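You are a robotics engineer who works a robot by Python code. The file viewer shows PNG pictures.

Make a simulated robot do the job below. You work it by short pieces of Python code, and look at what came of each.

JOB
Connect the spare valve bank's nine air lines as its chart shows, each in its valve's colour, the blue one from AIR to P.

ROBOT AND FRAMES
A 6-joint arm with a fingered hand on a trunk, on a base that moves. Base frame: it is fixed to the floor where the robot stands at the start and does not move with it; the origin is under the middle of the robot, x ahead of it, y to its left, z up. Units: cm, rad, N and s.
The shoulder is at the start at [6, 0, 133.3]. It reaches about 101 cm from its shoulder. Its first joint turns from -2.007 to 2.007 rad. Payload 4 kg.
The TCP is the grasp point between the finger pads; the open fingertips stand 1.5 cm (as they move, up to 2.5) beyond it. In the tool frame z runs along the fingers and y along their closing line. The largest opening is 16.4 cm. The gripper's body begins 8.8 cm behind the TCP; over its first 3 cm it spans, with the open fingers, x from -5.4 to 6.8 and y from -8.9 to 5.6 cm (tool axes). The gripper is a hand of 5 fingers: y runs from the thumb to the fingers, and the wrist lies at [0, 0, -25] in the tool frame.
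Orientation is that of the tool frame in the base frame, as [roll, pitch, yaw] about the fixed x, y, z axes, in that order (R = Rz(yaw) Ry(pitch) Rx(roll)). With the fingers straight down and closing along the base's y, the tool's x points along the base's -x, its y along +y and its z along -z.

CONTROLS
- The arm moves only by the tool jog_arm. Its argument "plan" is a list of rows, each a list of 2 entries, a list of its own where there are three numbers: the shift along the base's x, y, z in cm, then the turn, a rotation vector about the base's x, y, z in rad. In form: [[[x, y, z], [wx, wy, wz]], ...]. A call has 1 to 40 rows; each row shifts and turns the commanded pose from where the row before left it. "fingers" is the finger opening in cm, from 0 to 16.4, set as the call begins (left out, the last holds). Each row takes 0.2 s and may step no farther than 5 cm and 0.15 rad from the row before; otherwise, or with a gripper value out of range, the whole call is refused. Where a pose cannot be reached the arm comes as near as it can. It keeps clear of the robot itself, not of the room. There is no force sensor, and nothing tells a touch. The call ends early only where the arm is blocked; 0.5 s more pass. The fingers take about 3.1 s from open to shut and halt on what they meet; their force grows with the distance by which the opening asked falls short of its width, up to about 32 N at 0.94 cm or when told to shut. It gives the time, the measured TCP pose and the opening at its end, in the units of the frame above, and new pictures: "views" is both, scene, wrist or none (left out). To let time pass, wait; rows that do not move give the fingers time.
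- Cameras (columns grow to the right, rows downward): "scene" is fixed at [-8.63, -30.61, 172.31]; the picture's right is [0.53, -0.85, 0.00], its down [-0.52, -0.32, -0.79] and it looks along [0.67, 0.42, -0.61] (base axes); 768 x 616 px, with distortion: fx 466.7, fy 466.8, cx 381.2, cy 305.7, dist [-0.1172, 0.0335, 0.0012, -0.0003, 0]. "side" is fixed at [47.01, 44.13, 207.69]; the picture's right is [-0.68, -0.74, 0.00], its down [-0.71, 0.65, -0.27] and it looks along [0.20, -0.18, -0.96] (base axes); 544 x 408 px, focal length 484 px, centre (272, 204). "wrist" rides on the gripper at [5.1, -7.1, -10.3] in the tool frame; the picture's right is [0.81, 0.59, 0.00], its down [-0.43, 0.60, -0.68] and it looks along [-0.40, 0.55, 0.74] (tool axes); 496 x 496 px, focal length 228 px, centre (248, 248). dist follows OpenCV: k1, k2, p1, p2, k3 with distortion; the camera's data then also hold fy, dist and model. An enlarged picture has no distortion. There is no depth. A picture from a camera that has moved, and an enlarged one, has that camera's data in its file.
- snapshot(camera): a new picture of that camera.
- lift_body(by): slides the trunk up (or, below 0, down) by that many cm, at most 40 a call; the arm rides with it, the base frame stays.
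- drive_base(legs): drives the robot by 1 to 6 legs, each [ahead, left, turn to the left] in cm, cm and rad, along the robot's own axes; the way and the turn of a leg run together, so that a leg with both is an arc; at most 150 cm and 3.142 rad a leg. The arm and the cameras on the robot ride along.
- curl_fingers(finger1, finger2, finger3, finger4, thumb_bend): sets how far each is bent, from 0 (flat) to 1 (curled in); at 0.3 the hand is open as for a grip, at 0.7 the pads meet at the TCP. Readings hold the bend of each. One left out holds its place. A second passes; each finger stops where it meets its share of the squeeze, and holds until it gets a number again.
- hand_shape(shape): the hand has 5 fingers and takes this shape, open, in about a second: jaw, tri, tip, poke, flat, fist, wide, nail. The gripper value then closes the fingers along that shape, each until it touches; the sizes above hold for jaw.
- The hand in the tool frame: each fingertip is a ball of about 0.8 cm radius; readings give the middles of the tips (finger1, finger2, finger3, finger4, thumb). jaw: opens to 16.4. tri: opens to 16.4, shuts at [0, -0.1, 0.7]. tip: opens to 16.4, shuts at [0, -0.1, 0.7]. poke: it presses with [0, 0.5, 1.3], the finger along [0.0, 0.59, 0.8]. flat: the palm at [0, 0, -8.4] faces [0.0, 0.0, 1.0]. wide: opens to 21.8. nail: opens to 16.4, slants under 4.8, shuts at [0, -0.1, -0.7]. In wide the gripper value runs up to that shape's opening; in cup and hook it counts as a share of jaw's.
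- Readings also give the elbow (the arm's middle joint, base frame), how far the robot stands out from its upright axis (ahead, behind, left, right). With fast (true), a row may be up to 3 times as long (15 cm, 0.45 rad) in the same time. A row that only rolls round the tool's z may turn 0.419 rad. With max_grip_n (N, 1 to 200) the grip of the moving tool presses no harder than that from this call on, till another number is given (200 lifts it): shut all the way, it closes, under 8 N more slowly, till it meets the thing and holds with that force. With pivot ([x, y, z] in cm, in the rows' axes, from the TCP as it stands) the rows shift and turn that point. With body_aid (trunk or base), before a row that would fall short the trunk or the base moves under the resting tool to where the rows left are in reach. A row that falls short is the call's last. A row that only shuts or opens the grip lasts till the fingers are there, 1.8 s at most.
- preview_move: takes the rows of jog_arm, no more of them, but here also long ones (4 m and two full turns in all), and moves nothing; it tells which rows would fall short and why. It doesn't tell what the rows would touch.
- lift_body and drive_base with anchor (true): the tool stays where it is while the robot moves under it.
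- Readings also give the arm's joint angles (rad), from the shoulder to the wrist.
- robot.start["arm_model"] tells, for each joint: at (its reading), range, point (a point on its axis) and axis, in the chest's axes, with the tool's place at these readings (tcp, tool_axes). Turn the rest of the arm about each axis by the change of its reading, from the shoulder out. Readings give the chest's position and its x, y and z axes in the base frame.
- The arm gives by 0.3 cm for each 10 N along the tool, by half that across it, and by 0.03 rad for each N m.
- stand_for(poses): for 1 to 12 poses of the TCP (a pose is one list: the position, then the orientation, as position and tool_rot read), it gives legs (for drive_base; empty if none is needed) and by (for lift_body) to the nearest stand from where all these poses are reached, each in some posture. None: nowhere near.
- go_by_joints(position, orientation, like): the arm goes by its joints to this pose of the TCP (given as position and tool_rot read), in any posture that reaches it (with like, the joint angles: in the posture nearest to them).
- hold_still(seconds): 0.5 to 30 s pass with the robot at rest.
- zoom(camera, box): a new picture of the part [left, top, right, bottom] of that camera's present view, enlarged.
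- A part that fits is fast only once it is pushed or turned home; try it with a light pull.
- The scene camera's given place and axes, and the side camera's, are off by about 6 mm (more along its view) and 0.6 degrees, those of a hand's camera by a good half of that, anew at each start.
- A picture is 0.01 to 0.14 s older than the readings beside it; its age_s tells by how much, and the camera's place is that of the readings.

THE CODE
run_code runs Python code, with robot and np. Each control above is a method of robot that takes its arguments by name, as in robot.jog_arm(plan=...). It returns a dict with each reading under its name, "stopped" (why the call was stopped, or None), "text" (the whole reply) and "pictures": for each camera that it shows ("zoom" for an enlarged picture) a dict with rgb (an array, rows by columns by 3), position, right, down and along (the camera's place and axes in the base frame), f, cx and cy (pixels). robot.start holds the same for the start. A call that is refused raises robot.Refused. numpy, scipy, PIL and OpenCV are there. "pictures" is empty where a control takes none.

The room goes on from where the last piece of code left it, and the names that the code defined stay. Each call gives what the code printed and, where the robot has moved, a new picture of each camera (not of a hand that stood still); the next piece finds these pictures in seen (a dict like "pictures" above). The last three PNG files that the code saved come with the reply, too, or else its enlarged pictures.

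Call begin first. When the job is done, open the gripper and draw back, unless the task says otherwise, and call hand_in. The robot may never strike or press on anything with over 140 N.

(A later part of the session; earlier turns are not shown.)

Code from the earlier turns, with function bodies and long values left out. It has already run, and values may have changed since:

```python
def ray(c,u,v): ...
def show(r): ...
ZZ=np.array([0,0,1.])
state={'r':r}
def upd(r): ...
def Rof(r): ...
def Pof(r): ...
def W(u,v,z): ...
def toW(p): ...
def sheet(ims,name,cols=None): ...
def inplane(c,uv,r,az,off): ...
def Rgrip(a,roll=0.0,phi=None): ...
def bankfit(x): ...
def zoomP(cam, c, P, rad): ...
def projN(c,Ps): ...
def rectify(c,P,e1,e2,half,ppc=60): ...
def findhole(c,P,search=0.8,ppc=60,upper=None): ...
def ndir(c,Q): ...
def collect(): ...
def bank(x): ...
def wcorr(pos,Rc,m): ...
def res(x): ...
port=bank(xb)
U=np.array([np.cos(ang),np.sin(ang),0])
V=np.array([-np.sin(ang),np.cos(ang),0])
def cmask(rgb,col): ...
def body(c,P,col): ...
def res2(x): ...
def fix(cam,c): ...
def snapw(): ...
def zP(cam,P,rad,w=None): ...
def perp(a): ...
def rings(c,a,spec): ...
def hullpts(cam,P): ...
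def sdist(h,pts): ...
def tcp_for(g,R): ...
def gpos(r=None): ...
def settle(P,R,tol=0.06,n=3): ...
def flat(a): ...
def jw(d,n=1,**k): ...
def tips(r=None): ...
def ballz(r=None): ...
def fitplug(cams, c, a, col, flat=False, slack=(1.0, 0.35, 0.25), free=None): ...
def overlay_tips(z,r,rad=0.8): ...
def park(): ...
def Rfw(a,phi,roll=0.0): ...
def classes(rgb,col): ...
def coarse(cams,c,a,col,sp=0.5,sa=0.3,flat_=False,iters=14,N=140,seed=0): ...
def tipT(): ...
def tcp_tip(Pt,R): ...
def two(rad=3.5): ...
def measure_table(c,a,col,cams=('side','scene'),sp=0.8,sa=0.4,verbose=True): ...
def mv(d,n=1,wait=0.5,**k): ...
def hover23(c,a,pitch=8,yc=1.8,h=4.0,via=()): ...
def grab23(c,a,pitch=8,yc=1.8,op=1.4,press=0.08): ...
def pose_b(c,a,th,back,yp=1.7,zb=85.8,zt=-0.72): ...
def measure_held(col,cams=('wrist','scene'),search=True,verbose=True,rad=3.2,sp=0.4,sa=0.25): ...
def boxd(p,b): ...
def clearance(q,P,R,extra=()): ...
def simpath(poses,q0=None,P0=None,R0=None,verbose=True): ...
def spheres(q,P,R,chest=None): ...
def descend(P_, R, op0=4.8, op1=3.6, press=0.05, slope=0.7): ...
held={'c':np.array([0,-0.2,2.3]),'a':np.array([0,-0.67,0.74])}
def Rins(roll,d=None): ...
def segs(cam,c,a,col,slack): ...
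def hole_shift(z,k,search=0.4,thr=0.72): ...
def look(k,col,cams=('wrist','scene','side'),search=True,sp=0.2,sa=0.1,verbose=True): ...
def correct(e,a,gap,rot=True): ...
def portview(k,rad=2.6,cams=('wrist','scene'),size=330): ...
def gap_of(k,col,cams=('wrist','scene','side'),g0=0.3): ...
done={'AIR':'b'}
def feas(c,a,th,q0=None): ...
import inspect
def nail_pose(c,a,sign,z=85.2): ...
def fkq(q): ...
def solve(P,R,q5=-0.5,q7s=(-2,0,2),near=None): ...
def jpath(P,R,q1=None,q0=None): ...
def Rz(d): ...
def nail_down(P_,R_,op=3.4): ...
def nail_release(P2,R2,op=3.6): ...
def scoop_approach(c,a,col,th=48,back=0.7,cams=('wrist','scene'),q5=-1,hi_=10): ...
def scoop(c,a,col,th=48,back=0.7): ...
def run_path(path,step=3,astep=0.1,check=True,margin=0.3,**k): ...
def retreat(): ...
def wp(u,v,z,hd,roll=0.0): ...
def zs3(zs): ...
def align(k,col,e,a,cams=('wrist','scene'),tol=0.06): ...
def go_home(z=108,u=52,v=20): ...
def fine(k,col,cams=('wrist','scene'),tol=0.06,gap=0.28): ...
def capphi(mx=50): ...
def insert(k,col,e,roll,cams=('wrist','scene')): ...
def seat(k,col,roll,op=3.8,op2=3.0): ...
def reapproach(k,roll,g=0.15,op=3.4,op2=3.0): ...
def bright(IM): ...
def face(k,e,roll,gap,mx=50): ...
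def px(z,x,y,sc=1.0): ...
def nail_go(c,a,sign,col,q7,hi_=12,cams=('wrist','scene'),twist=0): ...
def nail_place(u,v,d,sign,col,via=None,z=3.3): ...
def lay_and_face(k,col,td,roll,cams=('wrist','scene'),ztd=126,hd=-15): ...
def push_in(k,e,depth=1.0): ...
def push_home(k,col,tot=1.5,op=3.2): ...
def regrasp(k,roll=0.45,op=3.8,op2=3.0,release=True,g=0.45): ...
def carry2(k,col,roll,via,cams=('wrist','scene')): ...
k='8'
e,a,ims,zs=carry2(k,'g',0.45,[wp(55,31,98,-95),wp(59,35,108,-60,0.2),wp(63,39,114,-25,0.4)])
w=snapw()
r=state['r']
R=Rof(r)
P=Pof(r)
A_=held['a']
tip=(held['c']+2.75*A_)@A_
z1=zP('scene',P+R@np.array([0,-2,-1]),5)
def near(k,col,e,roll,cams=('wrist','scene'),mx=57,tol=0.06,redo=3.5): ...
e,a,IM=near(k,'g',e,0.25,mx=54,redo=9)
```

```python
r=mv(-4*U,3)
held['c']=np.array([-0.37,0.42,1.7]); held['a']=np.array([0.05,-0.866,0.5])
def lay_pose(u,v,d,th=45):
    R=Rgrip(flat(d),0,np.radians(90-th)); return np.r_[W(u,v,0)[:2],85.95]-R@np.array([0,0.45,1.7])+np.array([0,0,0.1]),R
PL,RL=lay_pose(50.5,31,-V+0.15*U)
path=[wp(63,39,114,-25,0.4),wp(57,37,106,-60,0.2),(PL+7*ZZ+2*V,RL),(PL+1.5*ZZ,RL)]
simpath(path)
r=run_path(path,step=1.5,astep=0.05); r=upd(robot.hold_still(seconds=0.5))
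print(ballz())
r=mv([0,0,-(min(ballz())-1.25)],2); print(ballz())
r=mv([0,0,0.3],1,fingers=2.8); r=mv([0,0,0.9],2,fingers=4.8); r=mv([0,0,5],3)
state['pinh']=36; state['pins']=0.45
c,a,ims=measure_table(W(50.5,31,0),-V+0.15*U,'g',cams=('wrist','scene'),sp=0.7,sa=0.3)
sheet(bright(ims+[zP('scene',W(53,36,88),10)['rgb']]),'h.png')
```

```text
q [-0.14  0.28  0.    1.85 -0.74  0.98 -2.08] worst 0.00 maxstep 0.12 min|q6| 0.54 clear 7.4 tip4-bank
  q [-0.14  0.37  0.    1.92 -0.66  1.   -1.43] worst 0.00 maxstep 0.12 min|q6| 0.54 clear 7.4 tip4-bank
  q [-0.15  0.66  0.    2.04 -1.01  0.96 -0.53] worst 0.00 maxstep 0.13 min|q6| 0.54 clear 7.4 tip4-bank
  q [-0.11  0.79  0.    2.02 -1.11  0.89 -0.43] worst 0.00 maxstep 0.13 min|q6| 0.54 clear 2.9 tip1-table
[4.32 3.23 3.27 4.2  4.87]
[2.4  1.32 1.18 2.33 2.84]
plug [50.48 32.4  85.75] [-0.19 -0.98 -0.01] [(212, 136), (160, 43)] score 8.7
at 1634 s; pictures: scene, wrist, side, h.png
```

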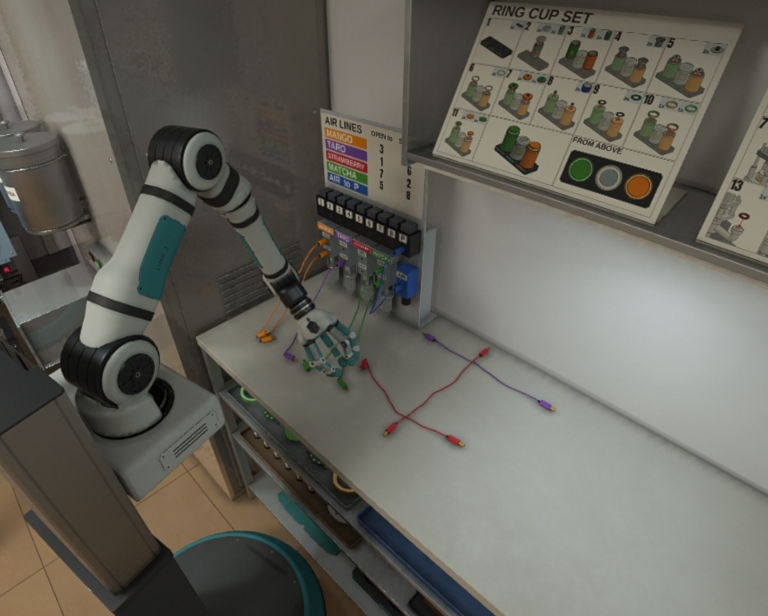

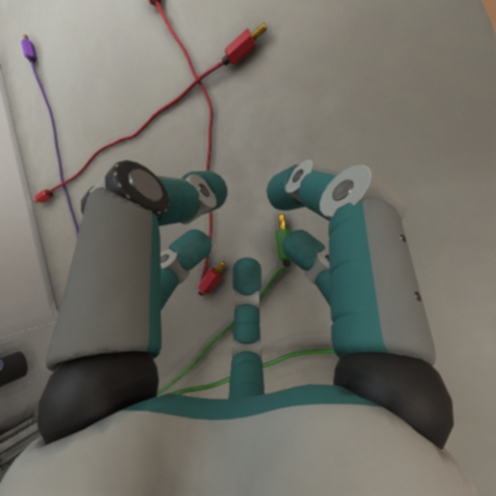

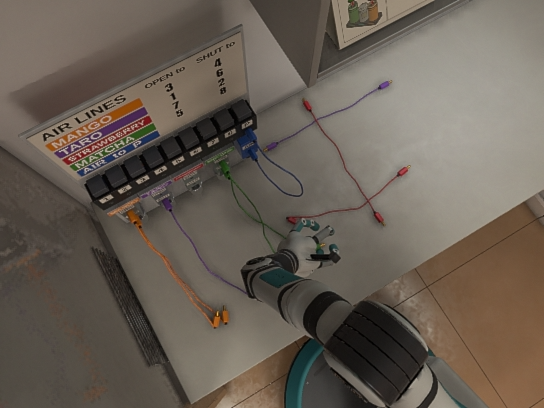

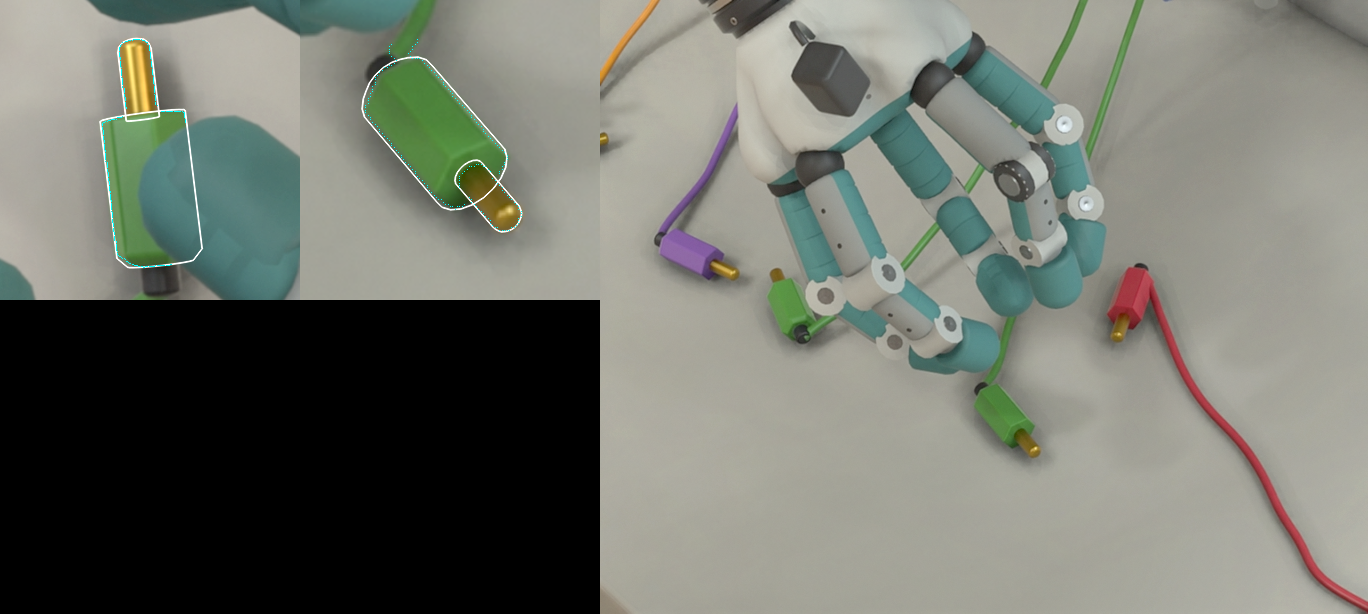

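```python
def scoop2(c,a,col,th=48,back=0.7):
    a=flat(a); P_,Rb=pose_b(c,a,th,back,zb=85.9,zt=0.7)
    descend(P_,Rb,slope=np.sin(np.radians(th)))
    r=mv(-0.3*a-0.2*ZZ,1,fingers=2.8,max_grip_n=8); o=[r['gripper_width']]
    r=mv(-0.35*a-0.2*ZZ,1,fingers=2.0); o.append(r['gripper_width'])
    r=mv(-0.55*a-0.2*ZZ,2,fingers=0.0); print('w',o,r['gripper_width'],r['bend'])
    r=mv(3*ZZ-1.0*a,6); print('w',r['gripper_width'],r['bend'],r['fingertips'])
    held['c']=np.array([0,0.5,2.3 if r['gripper_width']<0.5 else 1.6]); held['a']=np.array([0,-0.6,0.8])
    return measure_held(col)
c,a,ims=scoop_approach(c,a,'g',th=50,hi_=6)
c2,a2,ims2,zs=scoop2(c,a,'g',th=50)
sheet(ims+ims2+two(),'h.png',4)
```

```text
plug [50.51 32.36 85.69] [-0.19 -0.98 -0.  ] [(220, 111), (153, 40)] score 9.6
down [-0.04  0.1   0.33] [3.18 0.95 1.09 3.11 4.5 ]
w [2.68, 2.19] 0.01 [0.66, 0.65, 0.66, 0.67, 0.7]
w 0.01 [0.66, 0.65, 0.66, 0.66, 0.7] [[0.87, 0.01, 1.05], [1.06, 1.44, 0.75], [-1.09, 1.18, 0.64], [-0.83, 0.1, 1.07], [0.07, -0.75, 0.8]]
held c [-0.28  0.66  2.3 ] phi 41.8 yaw -3.1 [(22, 66), (87, 41)] score 3.7 | tip W [50.56 30.6  88.55] [-0.14 -0.99  0.03]
at 1652 s; pictures: scene, wrist, side, h.png
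```

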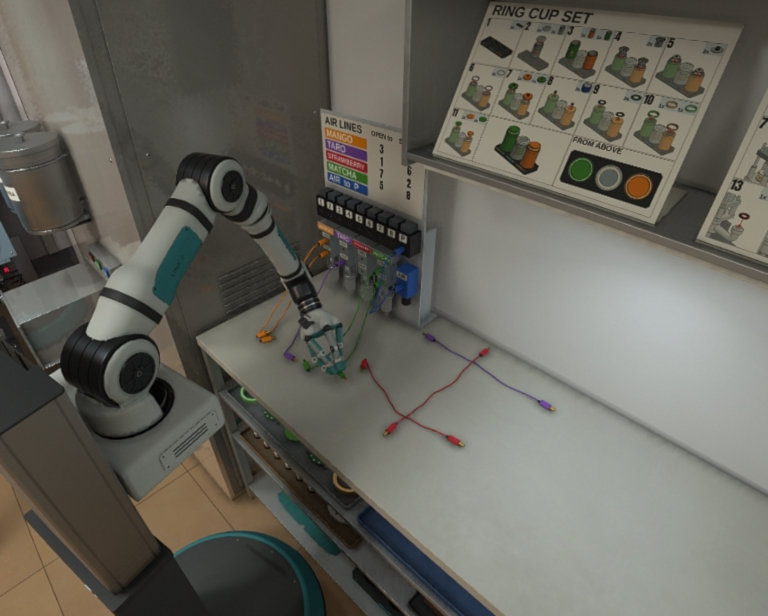

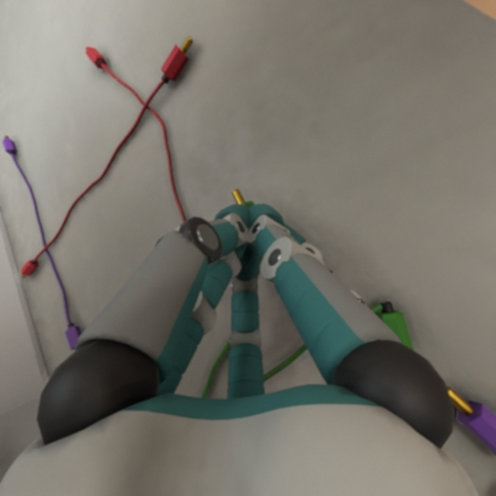

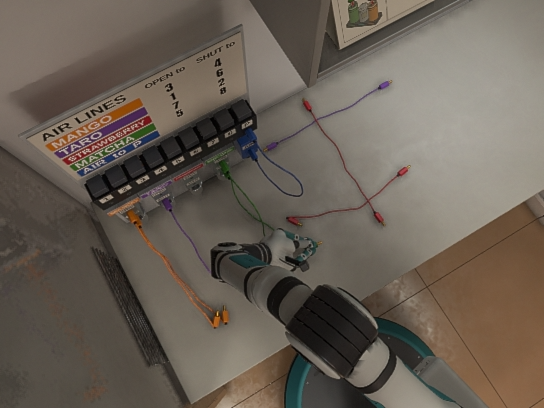

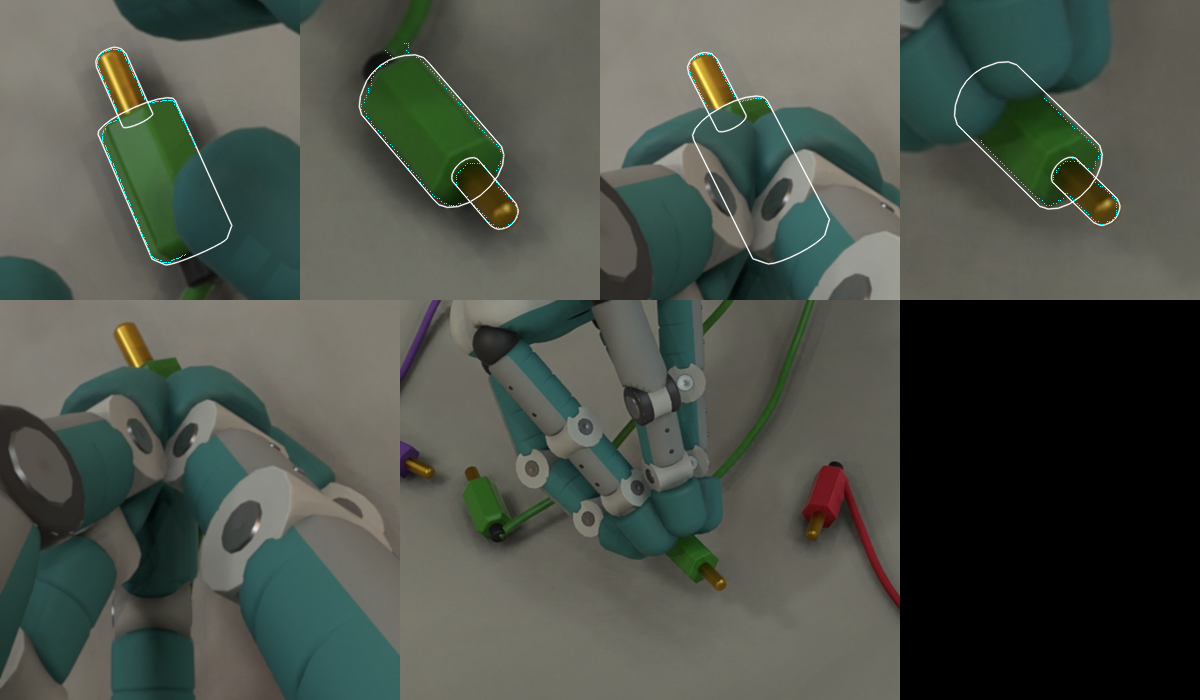

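```python
lsrc=inspect.getsource(look).replace("    held['c']=R.T","    state['n']=n\n    held['c']=R.T"); exec(lsrc)
def look_ok(k,col,cams,lim):
    keep=(held['c'].copy(),held['a'].copy())
    e,a,ims,zs=look(k,col,cams=cams,search=False); state['ims']=ims; state['zs']=zs
    n=state['n']; jump=np.linalg.norm(tipT()-(keep[0]+2.75*keep[1]))
    if n[0][1]<25 or n[1][1]<8 or jump>lim:
        held['c'],held['a']=keep; sheet(bright(ims+zs3(zs)),'h.png',len(ims)); raise RuntimeError('bad fit jump %.2f'%jump)
    return e,a,ims,zs
def near(k,col,e,roll,cams=('wrist','scene'),mx=57,tol=0.06,redo=3.5):
    state['fixdir']=False
    face(k,e,roll,1.1,mx); e,a,ims,zs=look_ok(k,col,cams,0.6); IM=ims
    if np.degrees(np.arccos(a@U))>redo:
        face(k,e,roll,0.9,mx); e,a,ims,zs=look_ok(k,col,cams,0.5); IM=ims
    state['fixdir']=True
    mv(W(-0.3-e[0],-e[1],-e[2]),2); e,a,ims,zs=look_ok(k,col,cams,0.45)
    for i in range(4):
        if np.linalg.norm(e[1:])<tol and e[0]>-0.4: break
        mv(W(-0.22-e[0],-e[1],-e[2]),1); e,a,ims,zs=look_ok(k,col,cams,0.45)
    state['fixdir']=False
    r=state['r']; print('pitch %.1f'%np.degrees(np.arccos(Rof(r)[:,2]@U)), 'cam',toW(Pof(r)+Rof(r)@np.array([5.6,-7.8,-11.3])),r['joint angles'])
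    return e,a,IM+ims
e,a,ims,zs=carry2(k,'g',0.45,[wp(55,32,98,-90),wp(59,35,108,-60,0.2),wp(63,39,114,-25,0.4)])
sheet(bright(ims+zs3(zs)),'h.png',4)
```

```text
q [-0.16  0.71  0.    1.76 -0.8   1.24 -0.66] worst 0.00 maxstep 0.04 min|q6| 1.20 clear 5.5 tip1-table
  q [-0.23  0.47  0.    1.87 -0.95  1.2  -1.15] worst 0.00 maxstep 0.08 min|q6| 1.20 clear 5.5 tip1-table
  q [-0.26  0.26  0.    2.04 -1.2   0.98 -1.57] worst 0.00 maxstep 0.08 min|q6| 0.98 clear 5.5 tip1-table
  q [-0.12  0.21  0.    2.14 -1.59  0.59 -1.63] worst 0.00 maxstep 0.08 min|q6| 0.59 clear 5.5 tip1-table
  q [-0.09  0.32  0.    2.   -1.56  0.57 -1.69] worst 0.00 maxstep 0.08 min|q6| 0.57 clear 5.5 tip1-table
tip-hole [-3.17 -0.28 -0.03] dir deg v -0.6 z 1.3 [(0, 67), (54, 35)] sc 0.0 wr0.07 sc0.01  offs 0.01 | c_t [-0.23  0.65  2.35]
tip-hole [-3.17 -0.28 -0.03] dir deg v -0.3 z 1.0 [(0, 67), (52, 34)] sc 0.0 wr0.07 sc0.01  offs 0.01 | c_t [-0.21  0.65  2.35]
at 1665 s; pictures: scene, wrist, side, h.png
```

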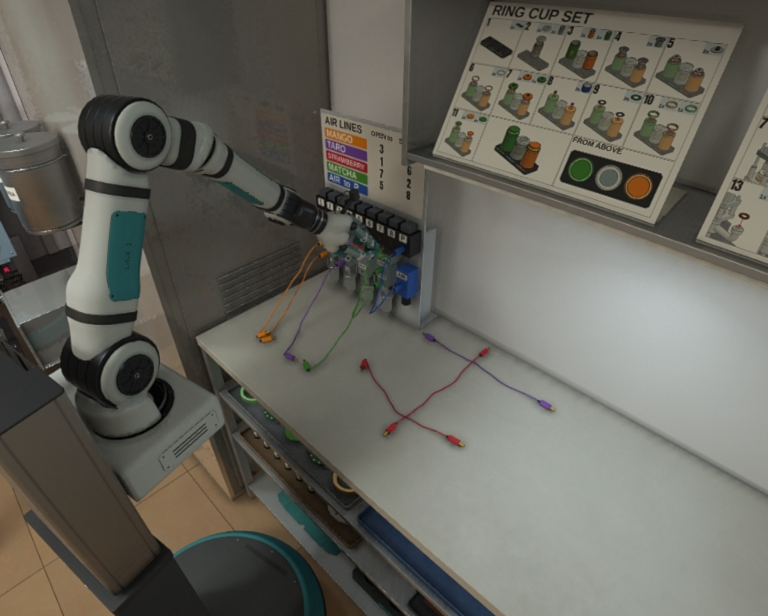

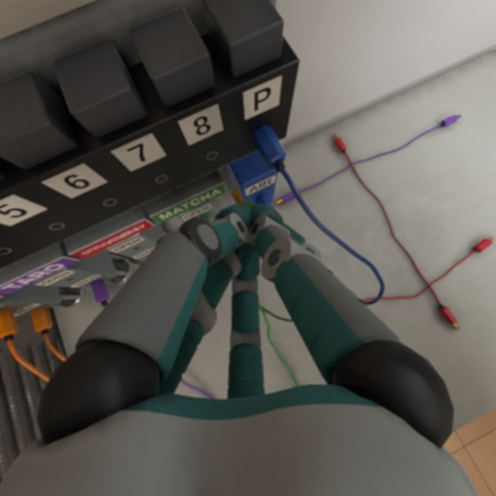

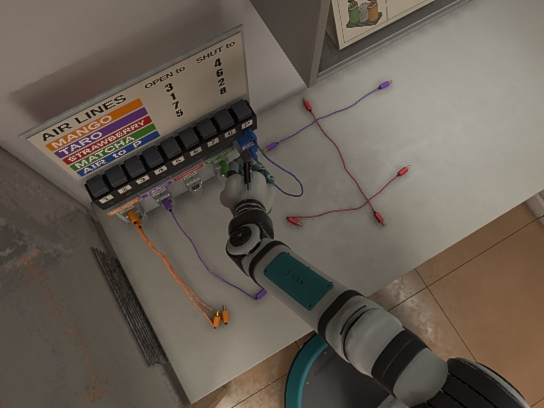

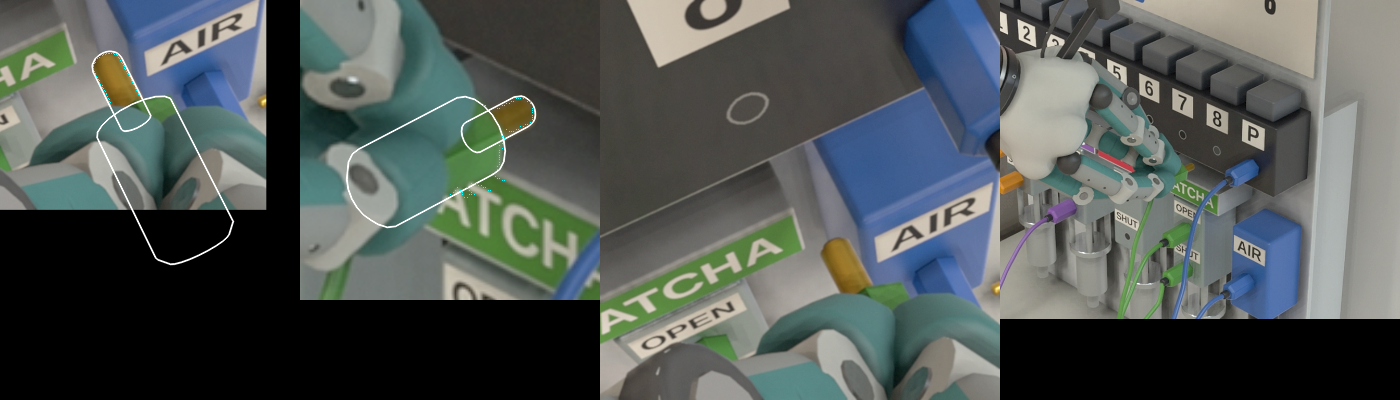

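```python
e,a,IM=near(k,'g',e,0.45)
if np.linalg.norm(e[1:])<0.08: IM+=push_in(k,e)
sheet(bright(IM+gap_of(k,'g')),'h.png',4)
```

```text
tip-hole [-1.06  0.    0.  ] dir deg v 0.1 z -0.7 [(10, 66), (37, 32)] sc 0.0 wr0.07 sc0.01  offs 0.01 | c_t [-0.22  0.64  2.44]
tip-hole [-0.31  0.01 -0.03] dir deg v 0.1 z -0.7 [(11, 68), (37, 30)] sc 0.0 wr0.05  offs 0.01 | c_t [-0.22  0.62  2.45]
pitch 43.0 cam [ 68.68  42.01 129.16] [-0.065, 0.384, 0.0, 1.89, -1.457, 0.546, -1.829]
pushed [ 0.73 -0.06  0.08] [ 1.07 -0.07 -0.04] want 1.31 [0.66, 0.65, 0.66, 0.67, 0.7]
at 1671 s; pictures: scene, wrist, side, h.png
```

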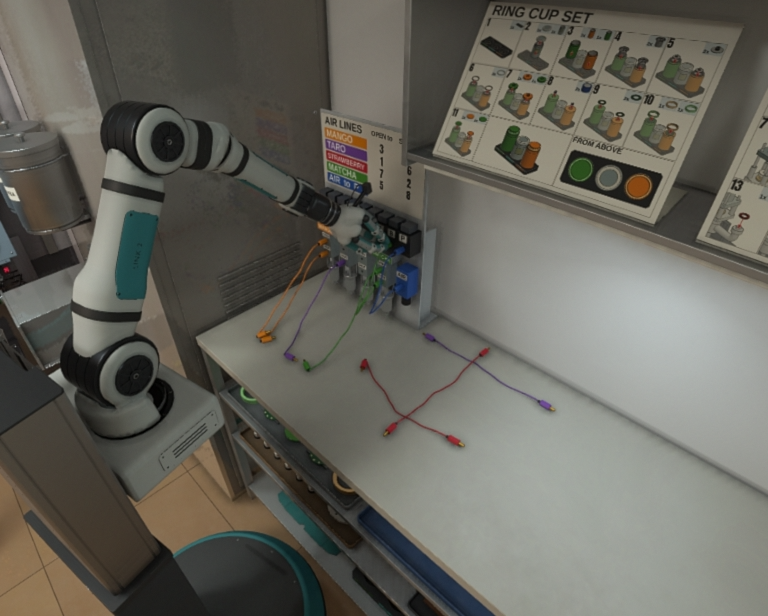

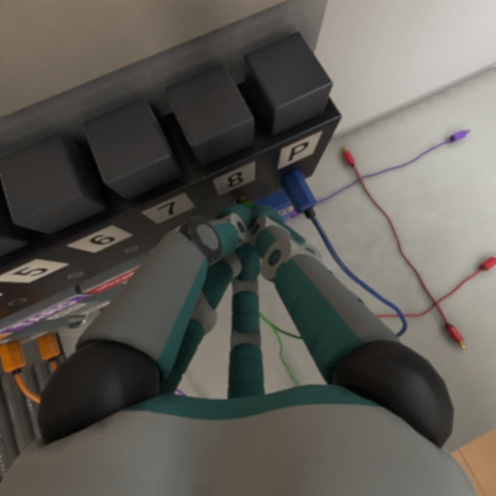

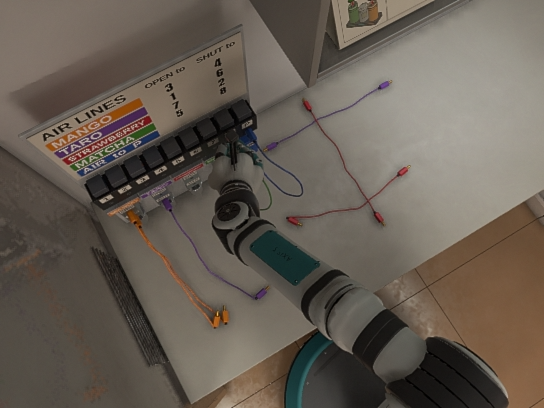

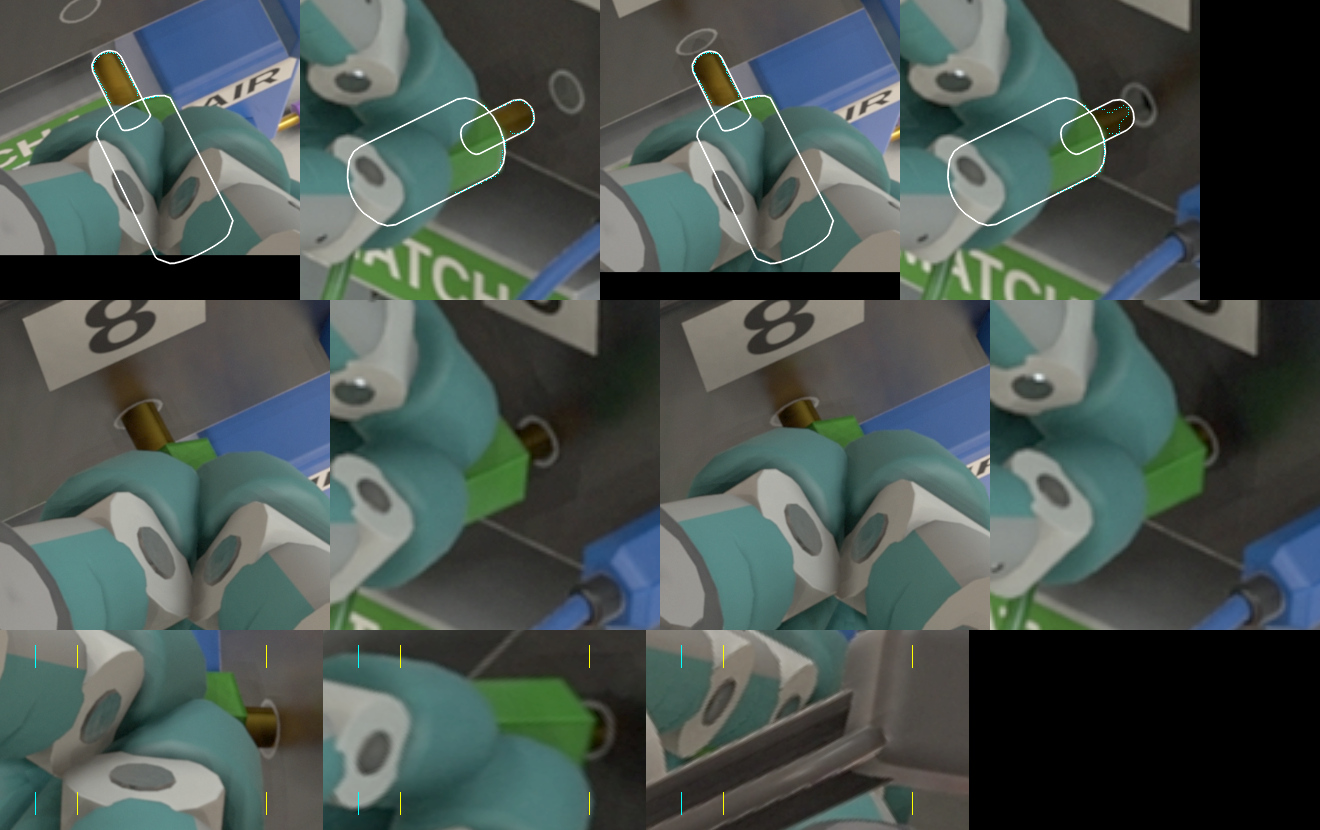

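```python
IM=seat(k,'g',0.4,op=3.5,op2=2.8)
r=retreat(); IM+=gap_of(k,'g')
sheet(bright(IM),'h.png',3)
```

```text
[ 0.23  0.18 -0.01]
regrasp err [ 0.13  0.   -0.06] [0.019, 0.428, 0.0, 2.044, -2.485, 0.576, -0.857]
grip 1.31 [0.68, 0.68, 0.7, 0.7, 0.66] [0.06 0.   0.01]
[ 0.01  0.   -0.01] [0.09 0.15 0.03] [0.22 0.11 0.02] [0.37 0.17 0.08] [ 0.83 -0.   -0.1 ]
relaxed [ 0.78 -0.   -0.13]
at 1699 s; pictures: scene, wrist, side, h.png
```

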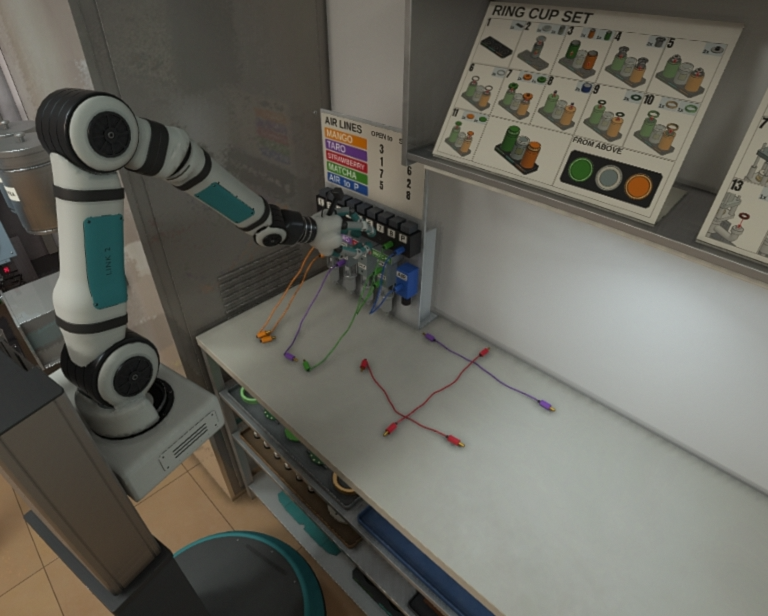

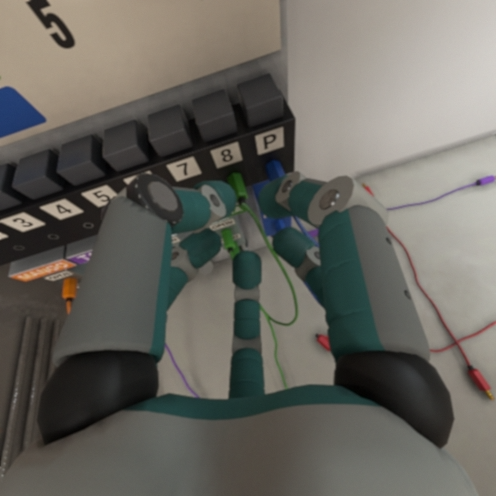

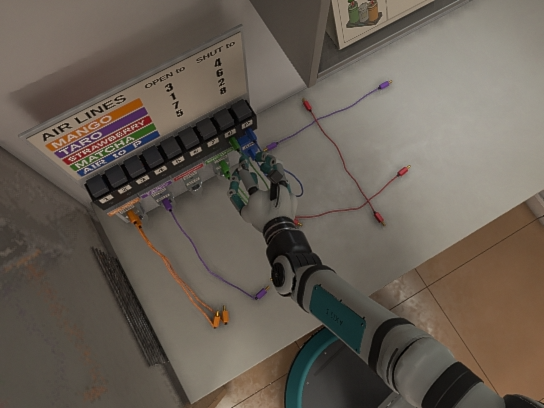

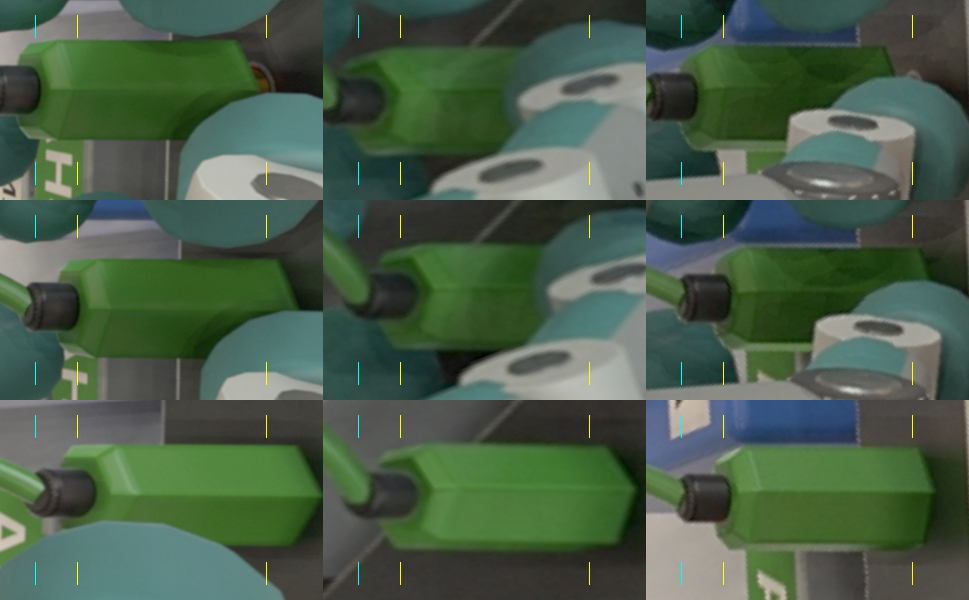

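```python
done['8']='g'
r=go_home(u=46,v=10,z=112)
z1=zP('scene',W(70,41,103),11); z2=zP('side',W(68,42,103),10); z3=zP('scene',W(48,50,86),10)
sheet(bright([z1['rgb'],z2['rgb'],z3['rgb']]),'h.png',2)
```

```text
at 1705 s; pictures: scene, wrist, side, h.png
```

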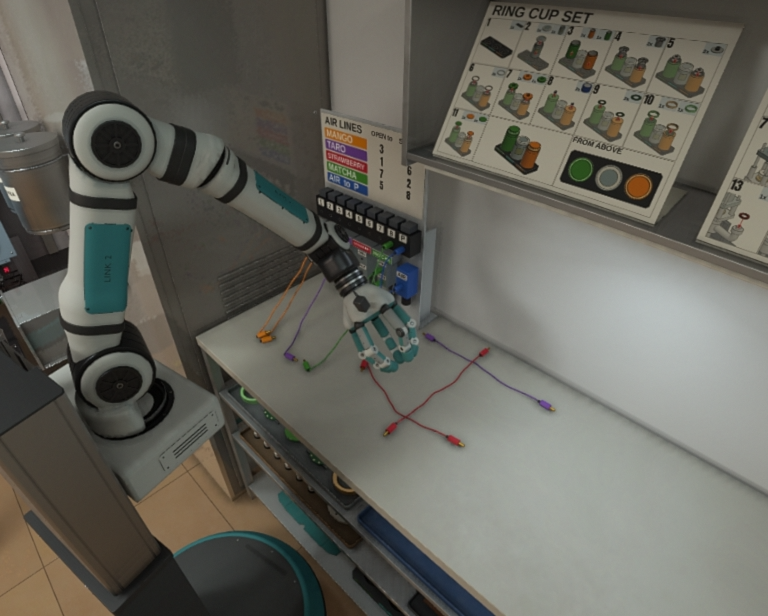

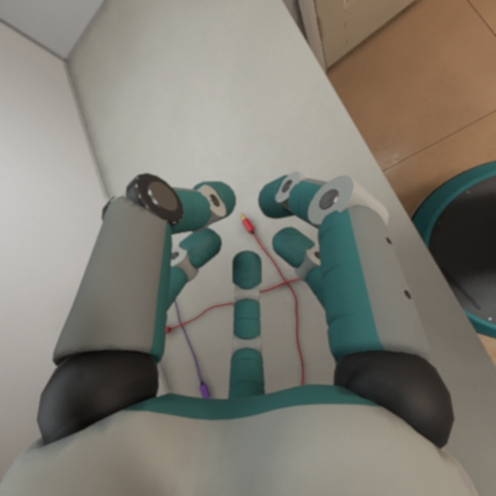

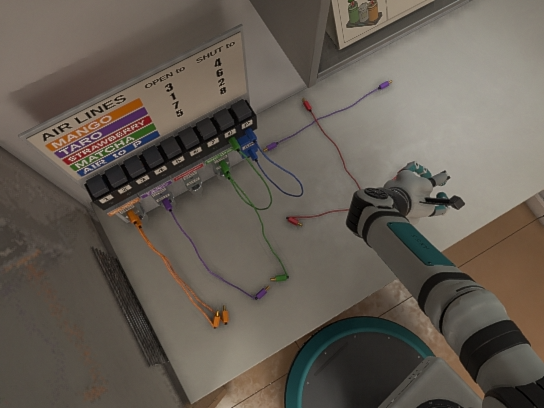

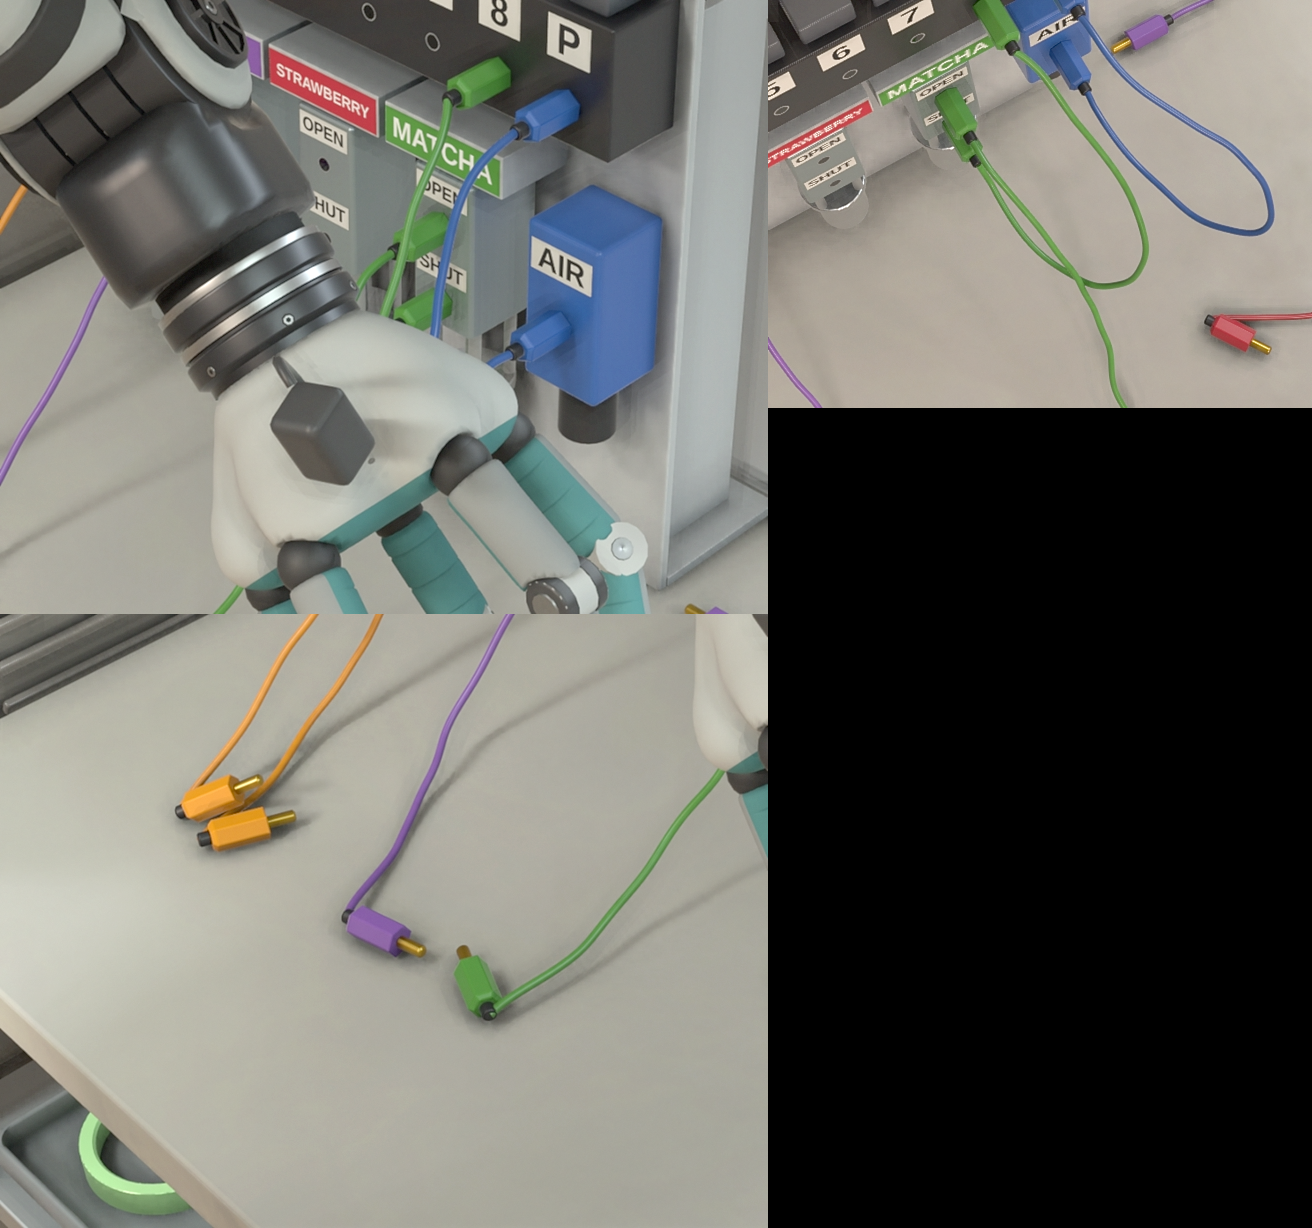

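```python
state['pinh']=36; state['pins']=0.45
c,a,ims=measure_table(W(49.3,14,0),-U,'r',cams=('scene',),sp=0.8,sa=0.3); cn,an=c,a
P_,R_=nail_pose(c,a,-1); P2,R2=nail_pose(W(45,-12,0),-V+0.2*U,-1)
print(solve(P_,R_,q5=-0.1),solve(P2,R2,q5=-0.1),[toW(P_+R_@np.array(t))[:2] for t in ([0,-2.5,0],[1.4,2,0],[-1.4,2,0],[11,-3.5,0],[-11,-3.5,0])])
c,a,ims2=nail_go(cn,an,-1,'r',1.2)
P_,R_=nail_pose(0.5*(c+cn),an,-1)
r=nail_down(P_,R_,op=3.2)
sheet(ims+ims2+two(),'h.png',5)
```

```text
plug [48.91 13.84 85.72] [-1.   -0.06 -0.01] [(163, 49)] score 5.5
[ 0.67  0.75  0.    1.93 -0.    0.46  1.06] [ 1.08  0.99  0.    1.42  0.    0.73 -1.07] [array([48.77, 16.23]), array([50.43, 11.82]), array([47.63, 11.66]), array([59.69, 17.87]), array([37.73, 16.59])]
plug [48.71 13.92 85.74] [-1.   -0.07  0.01] [(299, 0), (124, 45)] score 6.6
down [-0.08 -0.11  0.05] [1.34 0.97 0.94 1.08 0.92]
w 1.46 [0.13, 0.72, 0.73, 0.13, 0.61]
w 1.41
at 1728 s; pictures: scene, wrist, side, h.png
```

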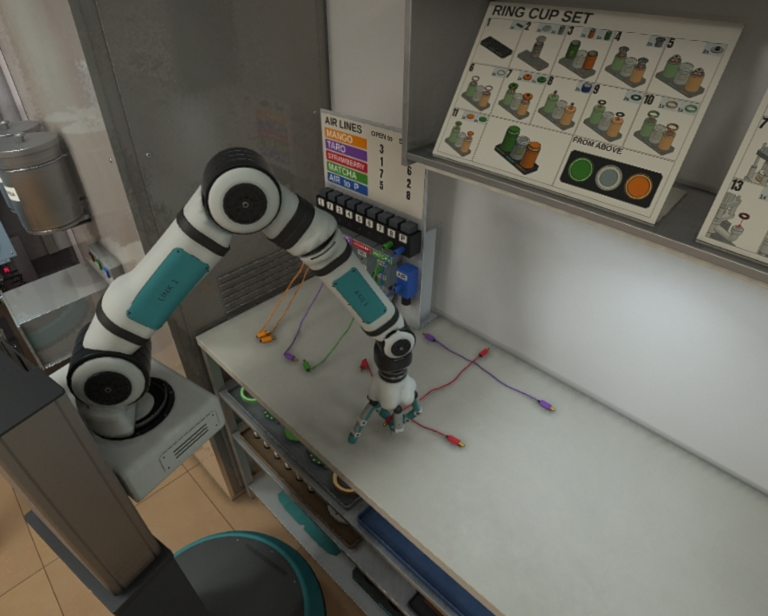

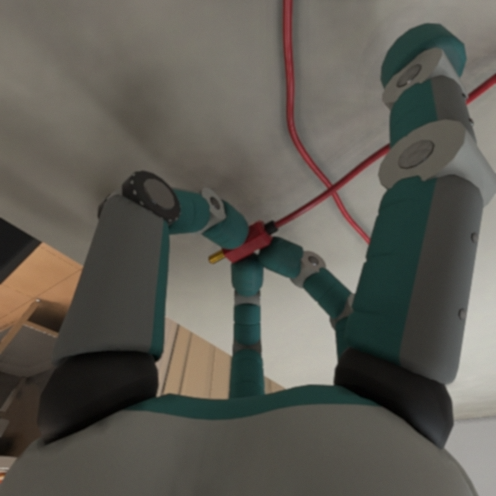

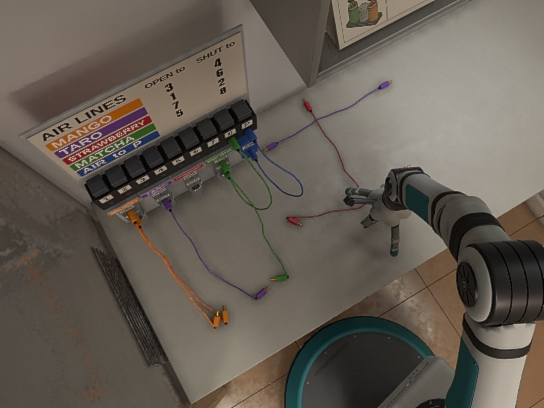

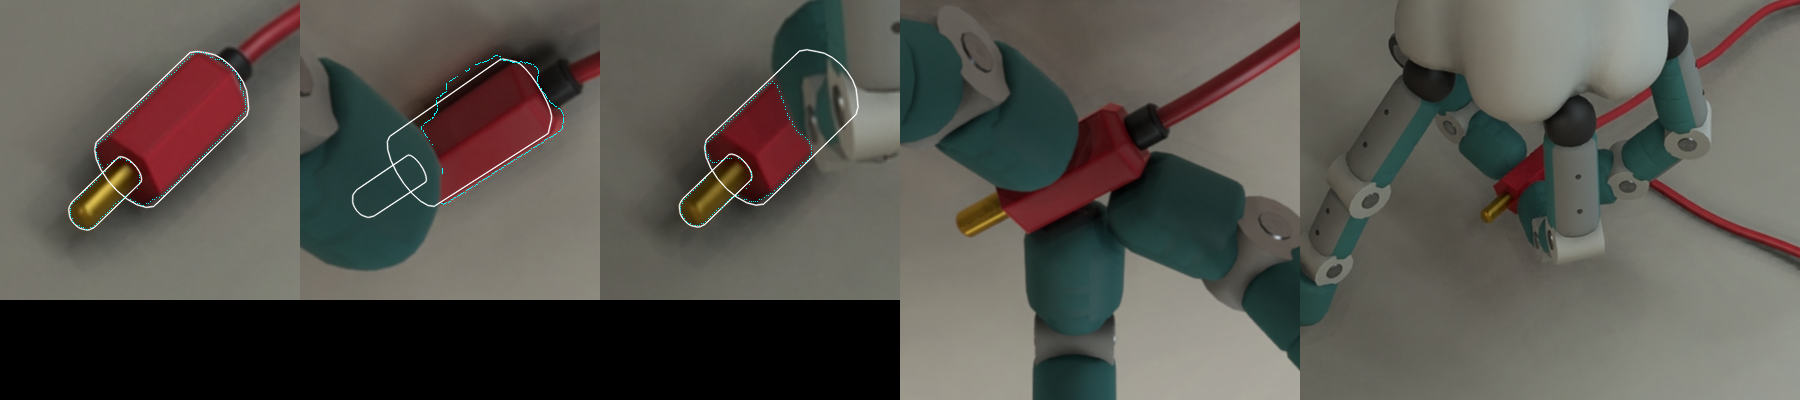

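```python
csrc=inspect.getsource(cmask).replace("(0.5 if col in 'oy' else 0.33)","(0.5 if col in 'oy' else 0.56 if col=='r' else 0.33)"); exec(csrc)
v1=nail_pose(W(40,9,0),-U-0.4*V,-1,z=92); v2=nail_pose(W(41,-4,0),-0.5*U-V,-1,z=94)
c,a,ims=nail_place(44,-14,-V,-1,'r',via=[v1,v2])
sheet(ims,'h.png')
P_,Rb=pose_b(c,a,52,0.7,zb=85.9,zt=0.7); print(solve(P_,Rb,q5=-1),solve(P_+8*ZZ,Rb,q5=-1))
```

```text
w 1.39
plug [ 43.81 -14.05  85.72] [-0.42 -0.91 -0.01] [(201, 72)] score 5.9
[ 0.8   1.04  0.    1.58 -1.32  0.94 -0.66] [ 0.8   0.86  0.    1.66 -1.25  0.96 -0.77]
at 1745 s; pictures: scene, wrist, side, h.png
```

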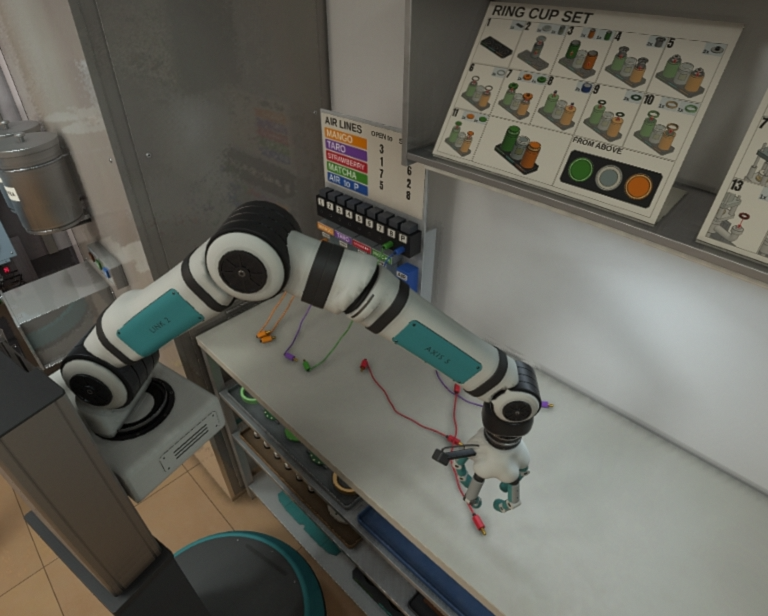

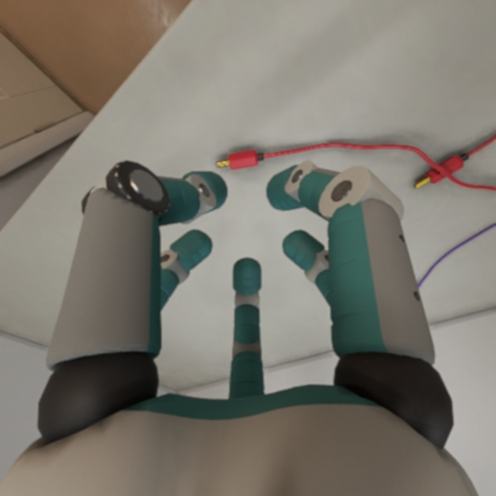

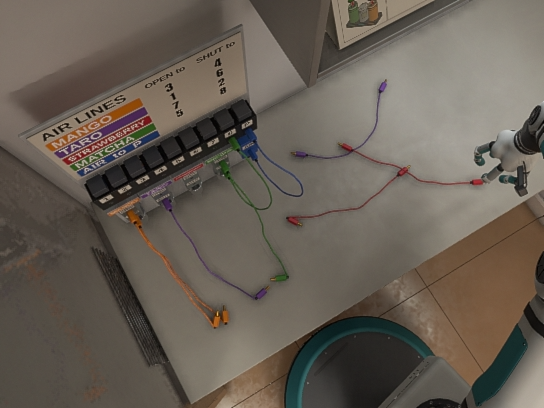

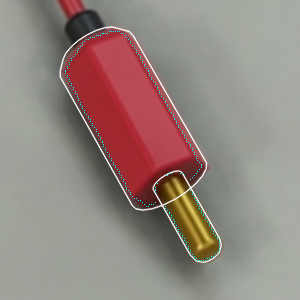

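```python
c,a,ims=scoop_approach(c,a,'r',th=52,hi_=9,q5=-1.3)
c2,a2,ims2,zs=scoop2(c,a,'r',th=52)
sheet(ims+ims2+two(),'h.png',4)
```

```text
plug [ 43.85 -14.13  85.72] [-0.41 -0.91 -0.01] [(237, 116), (203, 70)] score 8.9
down [-0.03  0.1   0.4 ] [3.3  1.04 1.1  3.28 4.75]
w [3.03, 2.87] 2.92 [0.71, 0.68, 0.68, 0.71, 0.63]
w 2.92 [0.71, 0.68, 0.68, 0.71, 0.63] [[1.04, -0.47, 0.07], [1.19, 1.08, 0.34], [-1.21, 1.15, 0.26], [-1.1, -0.33, 0.09], [0.02, -1.61, 0.3]]
held c [-0.12  0.52  1.46] phi 45.2 yaw 4.1 [(0, 62), (140, 66)] score 3.1 | tip W [ 43.25 -15.05  89.3 ] [-0.48 -0.87  0.13]
at 1767 s; pictures: scene, wrist, side, h.png
```

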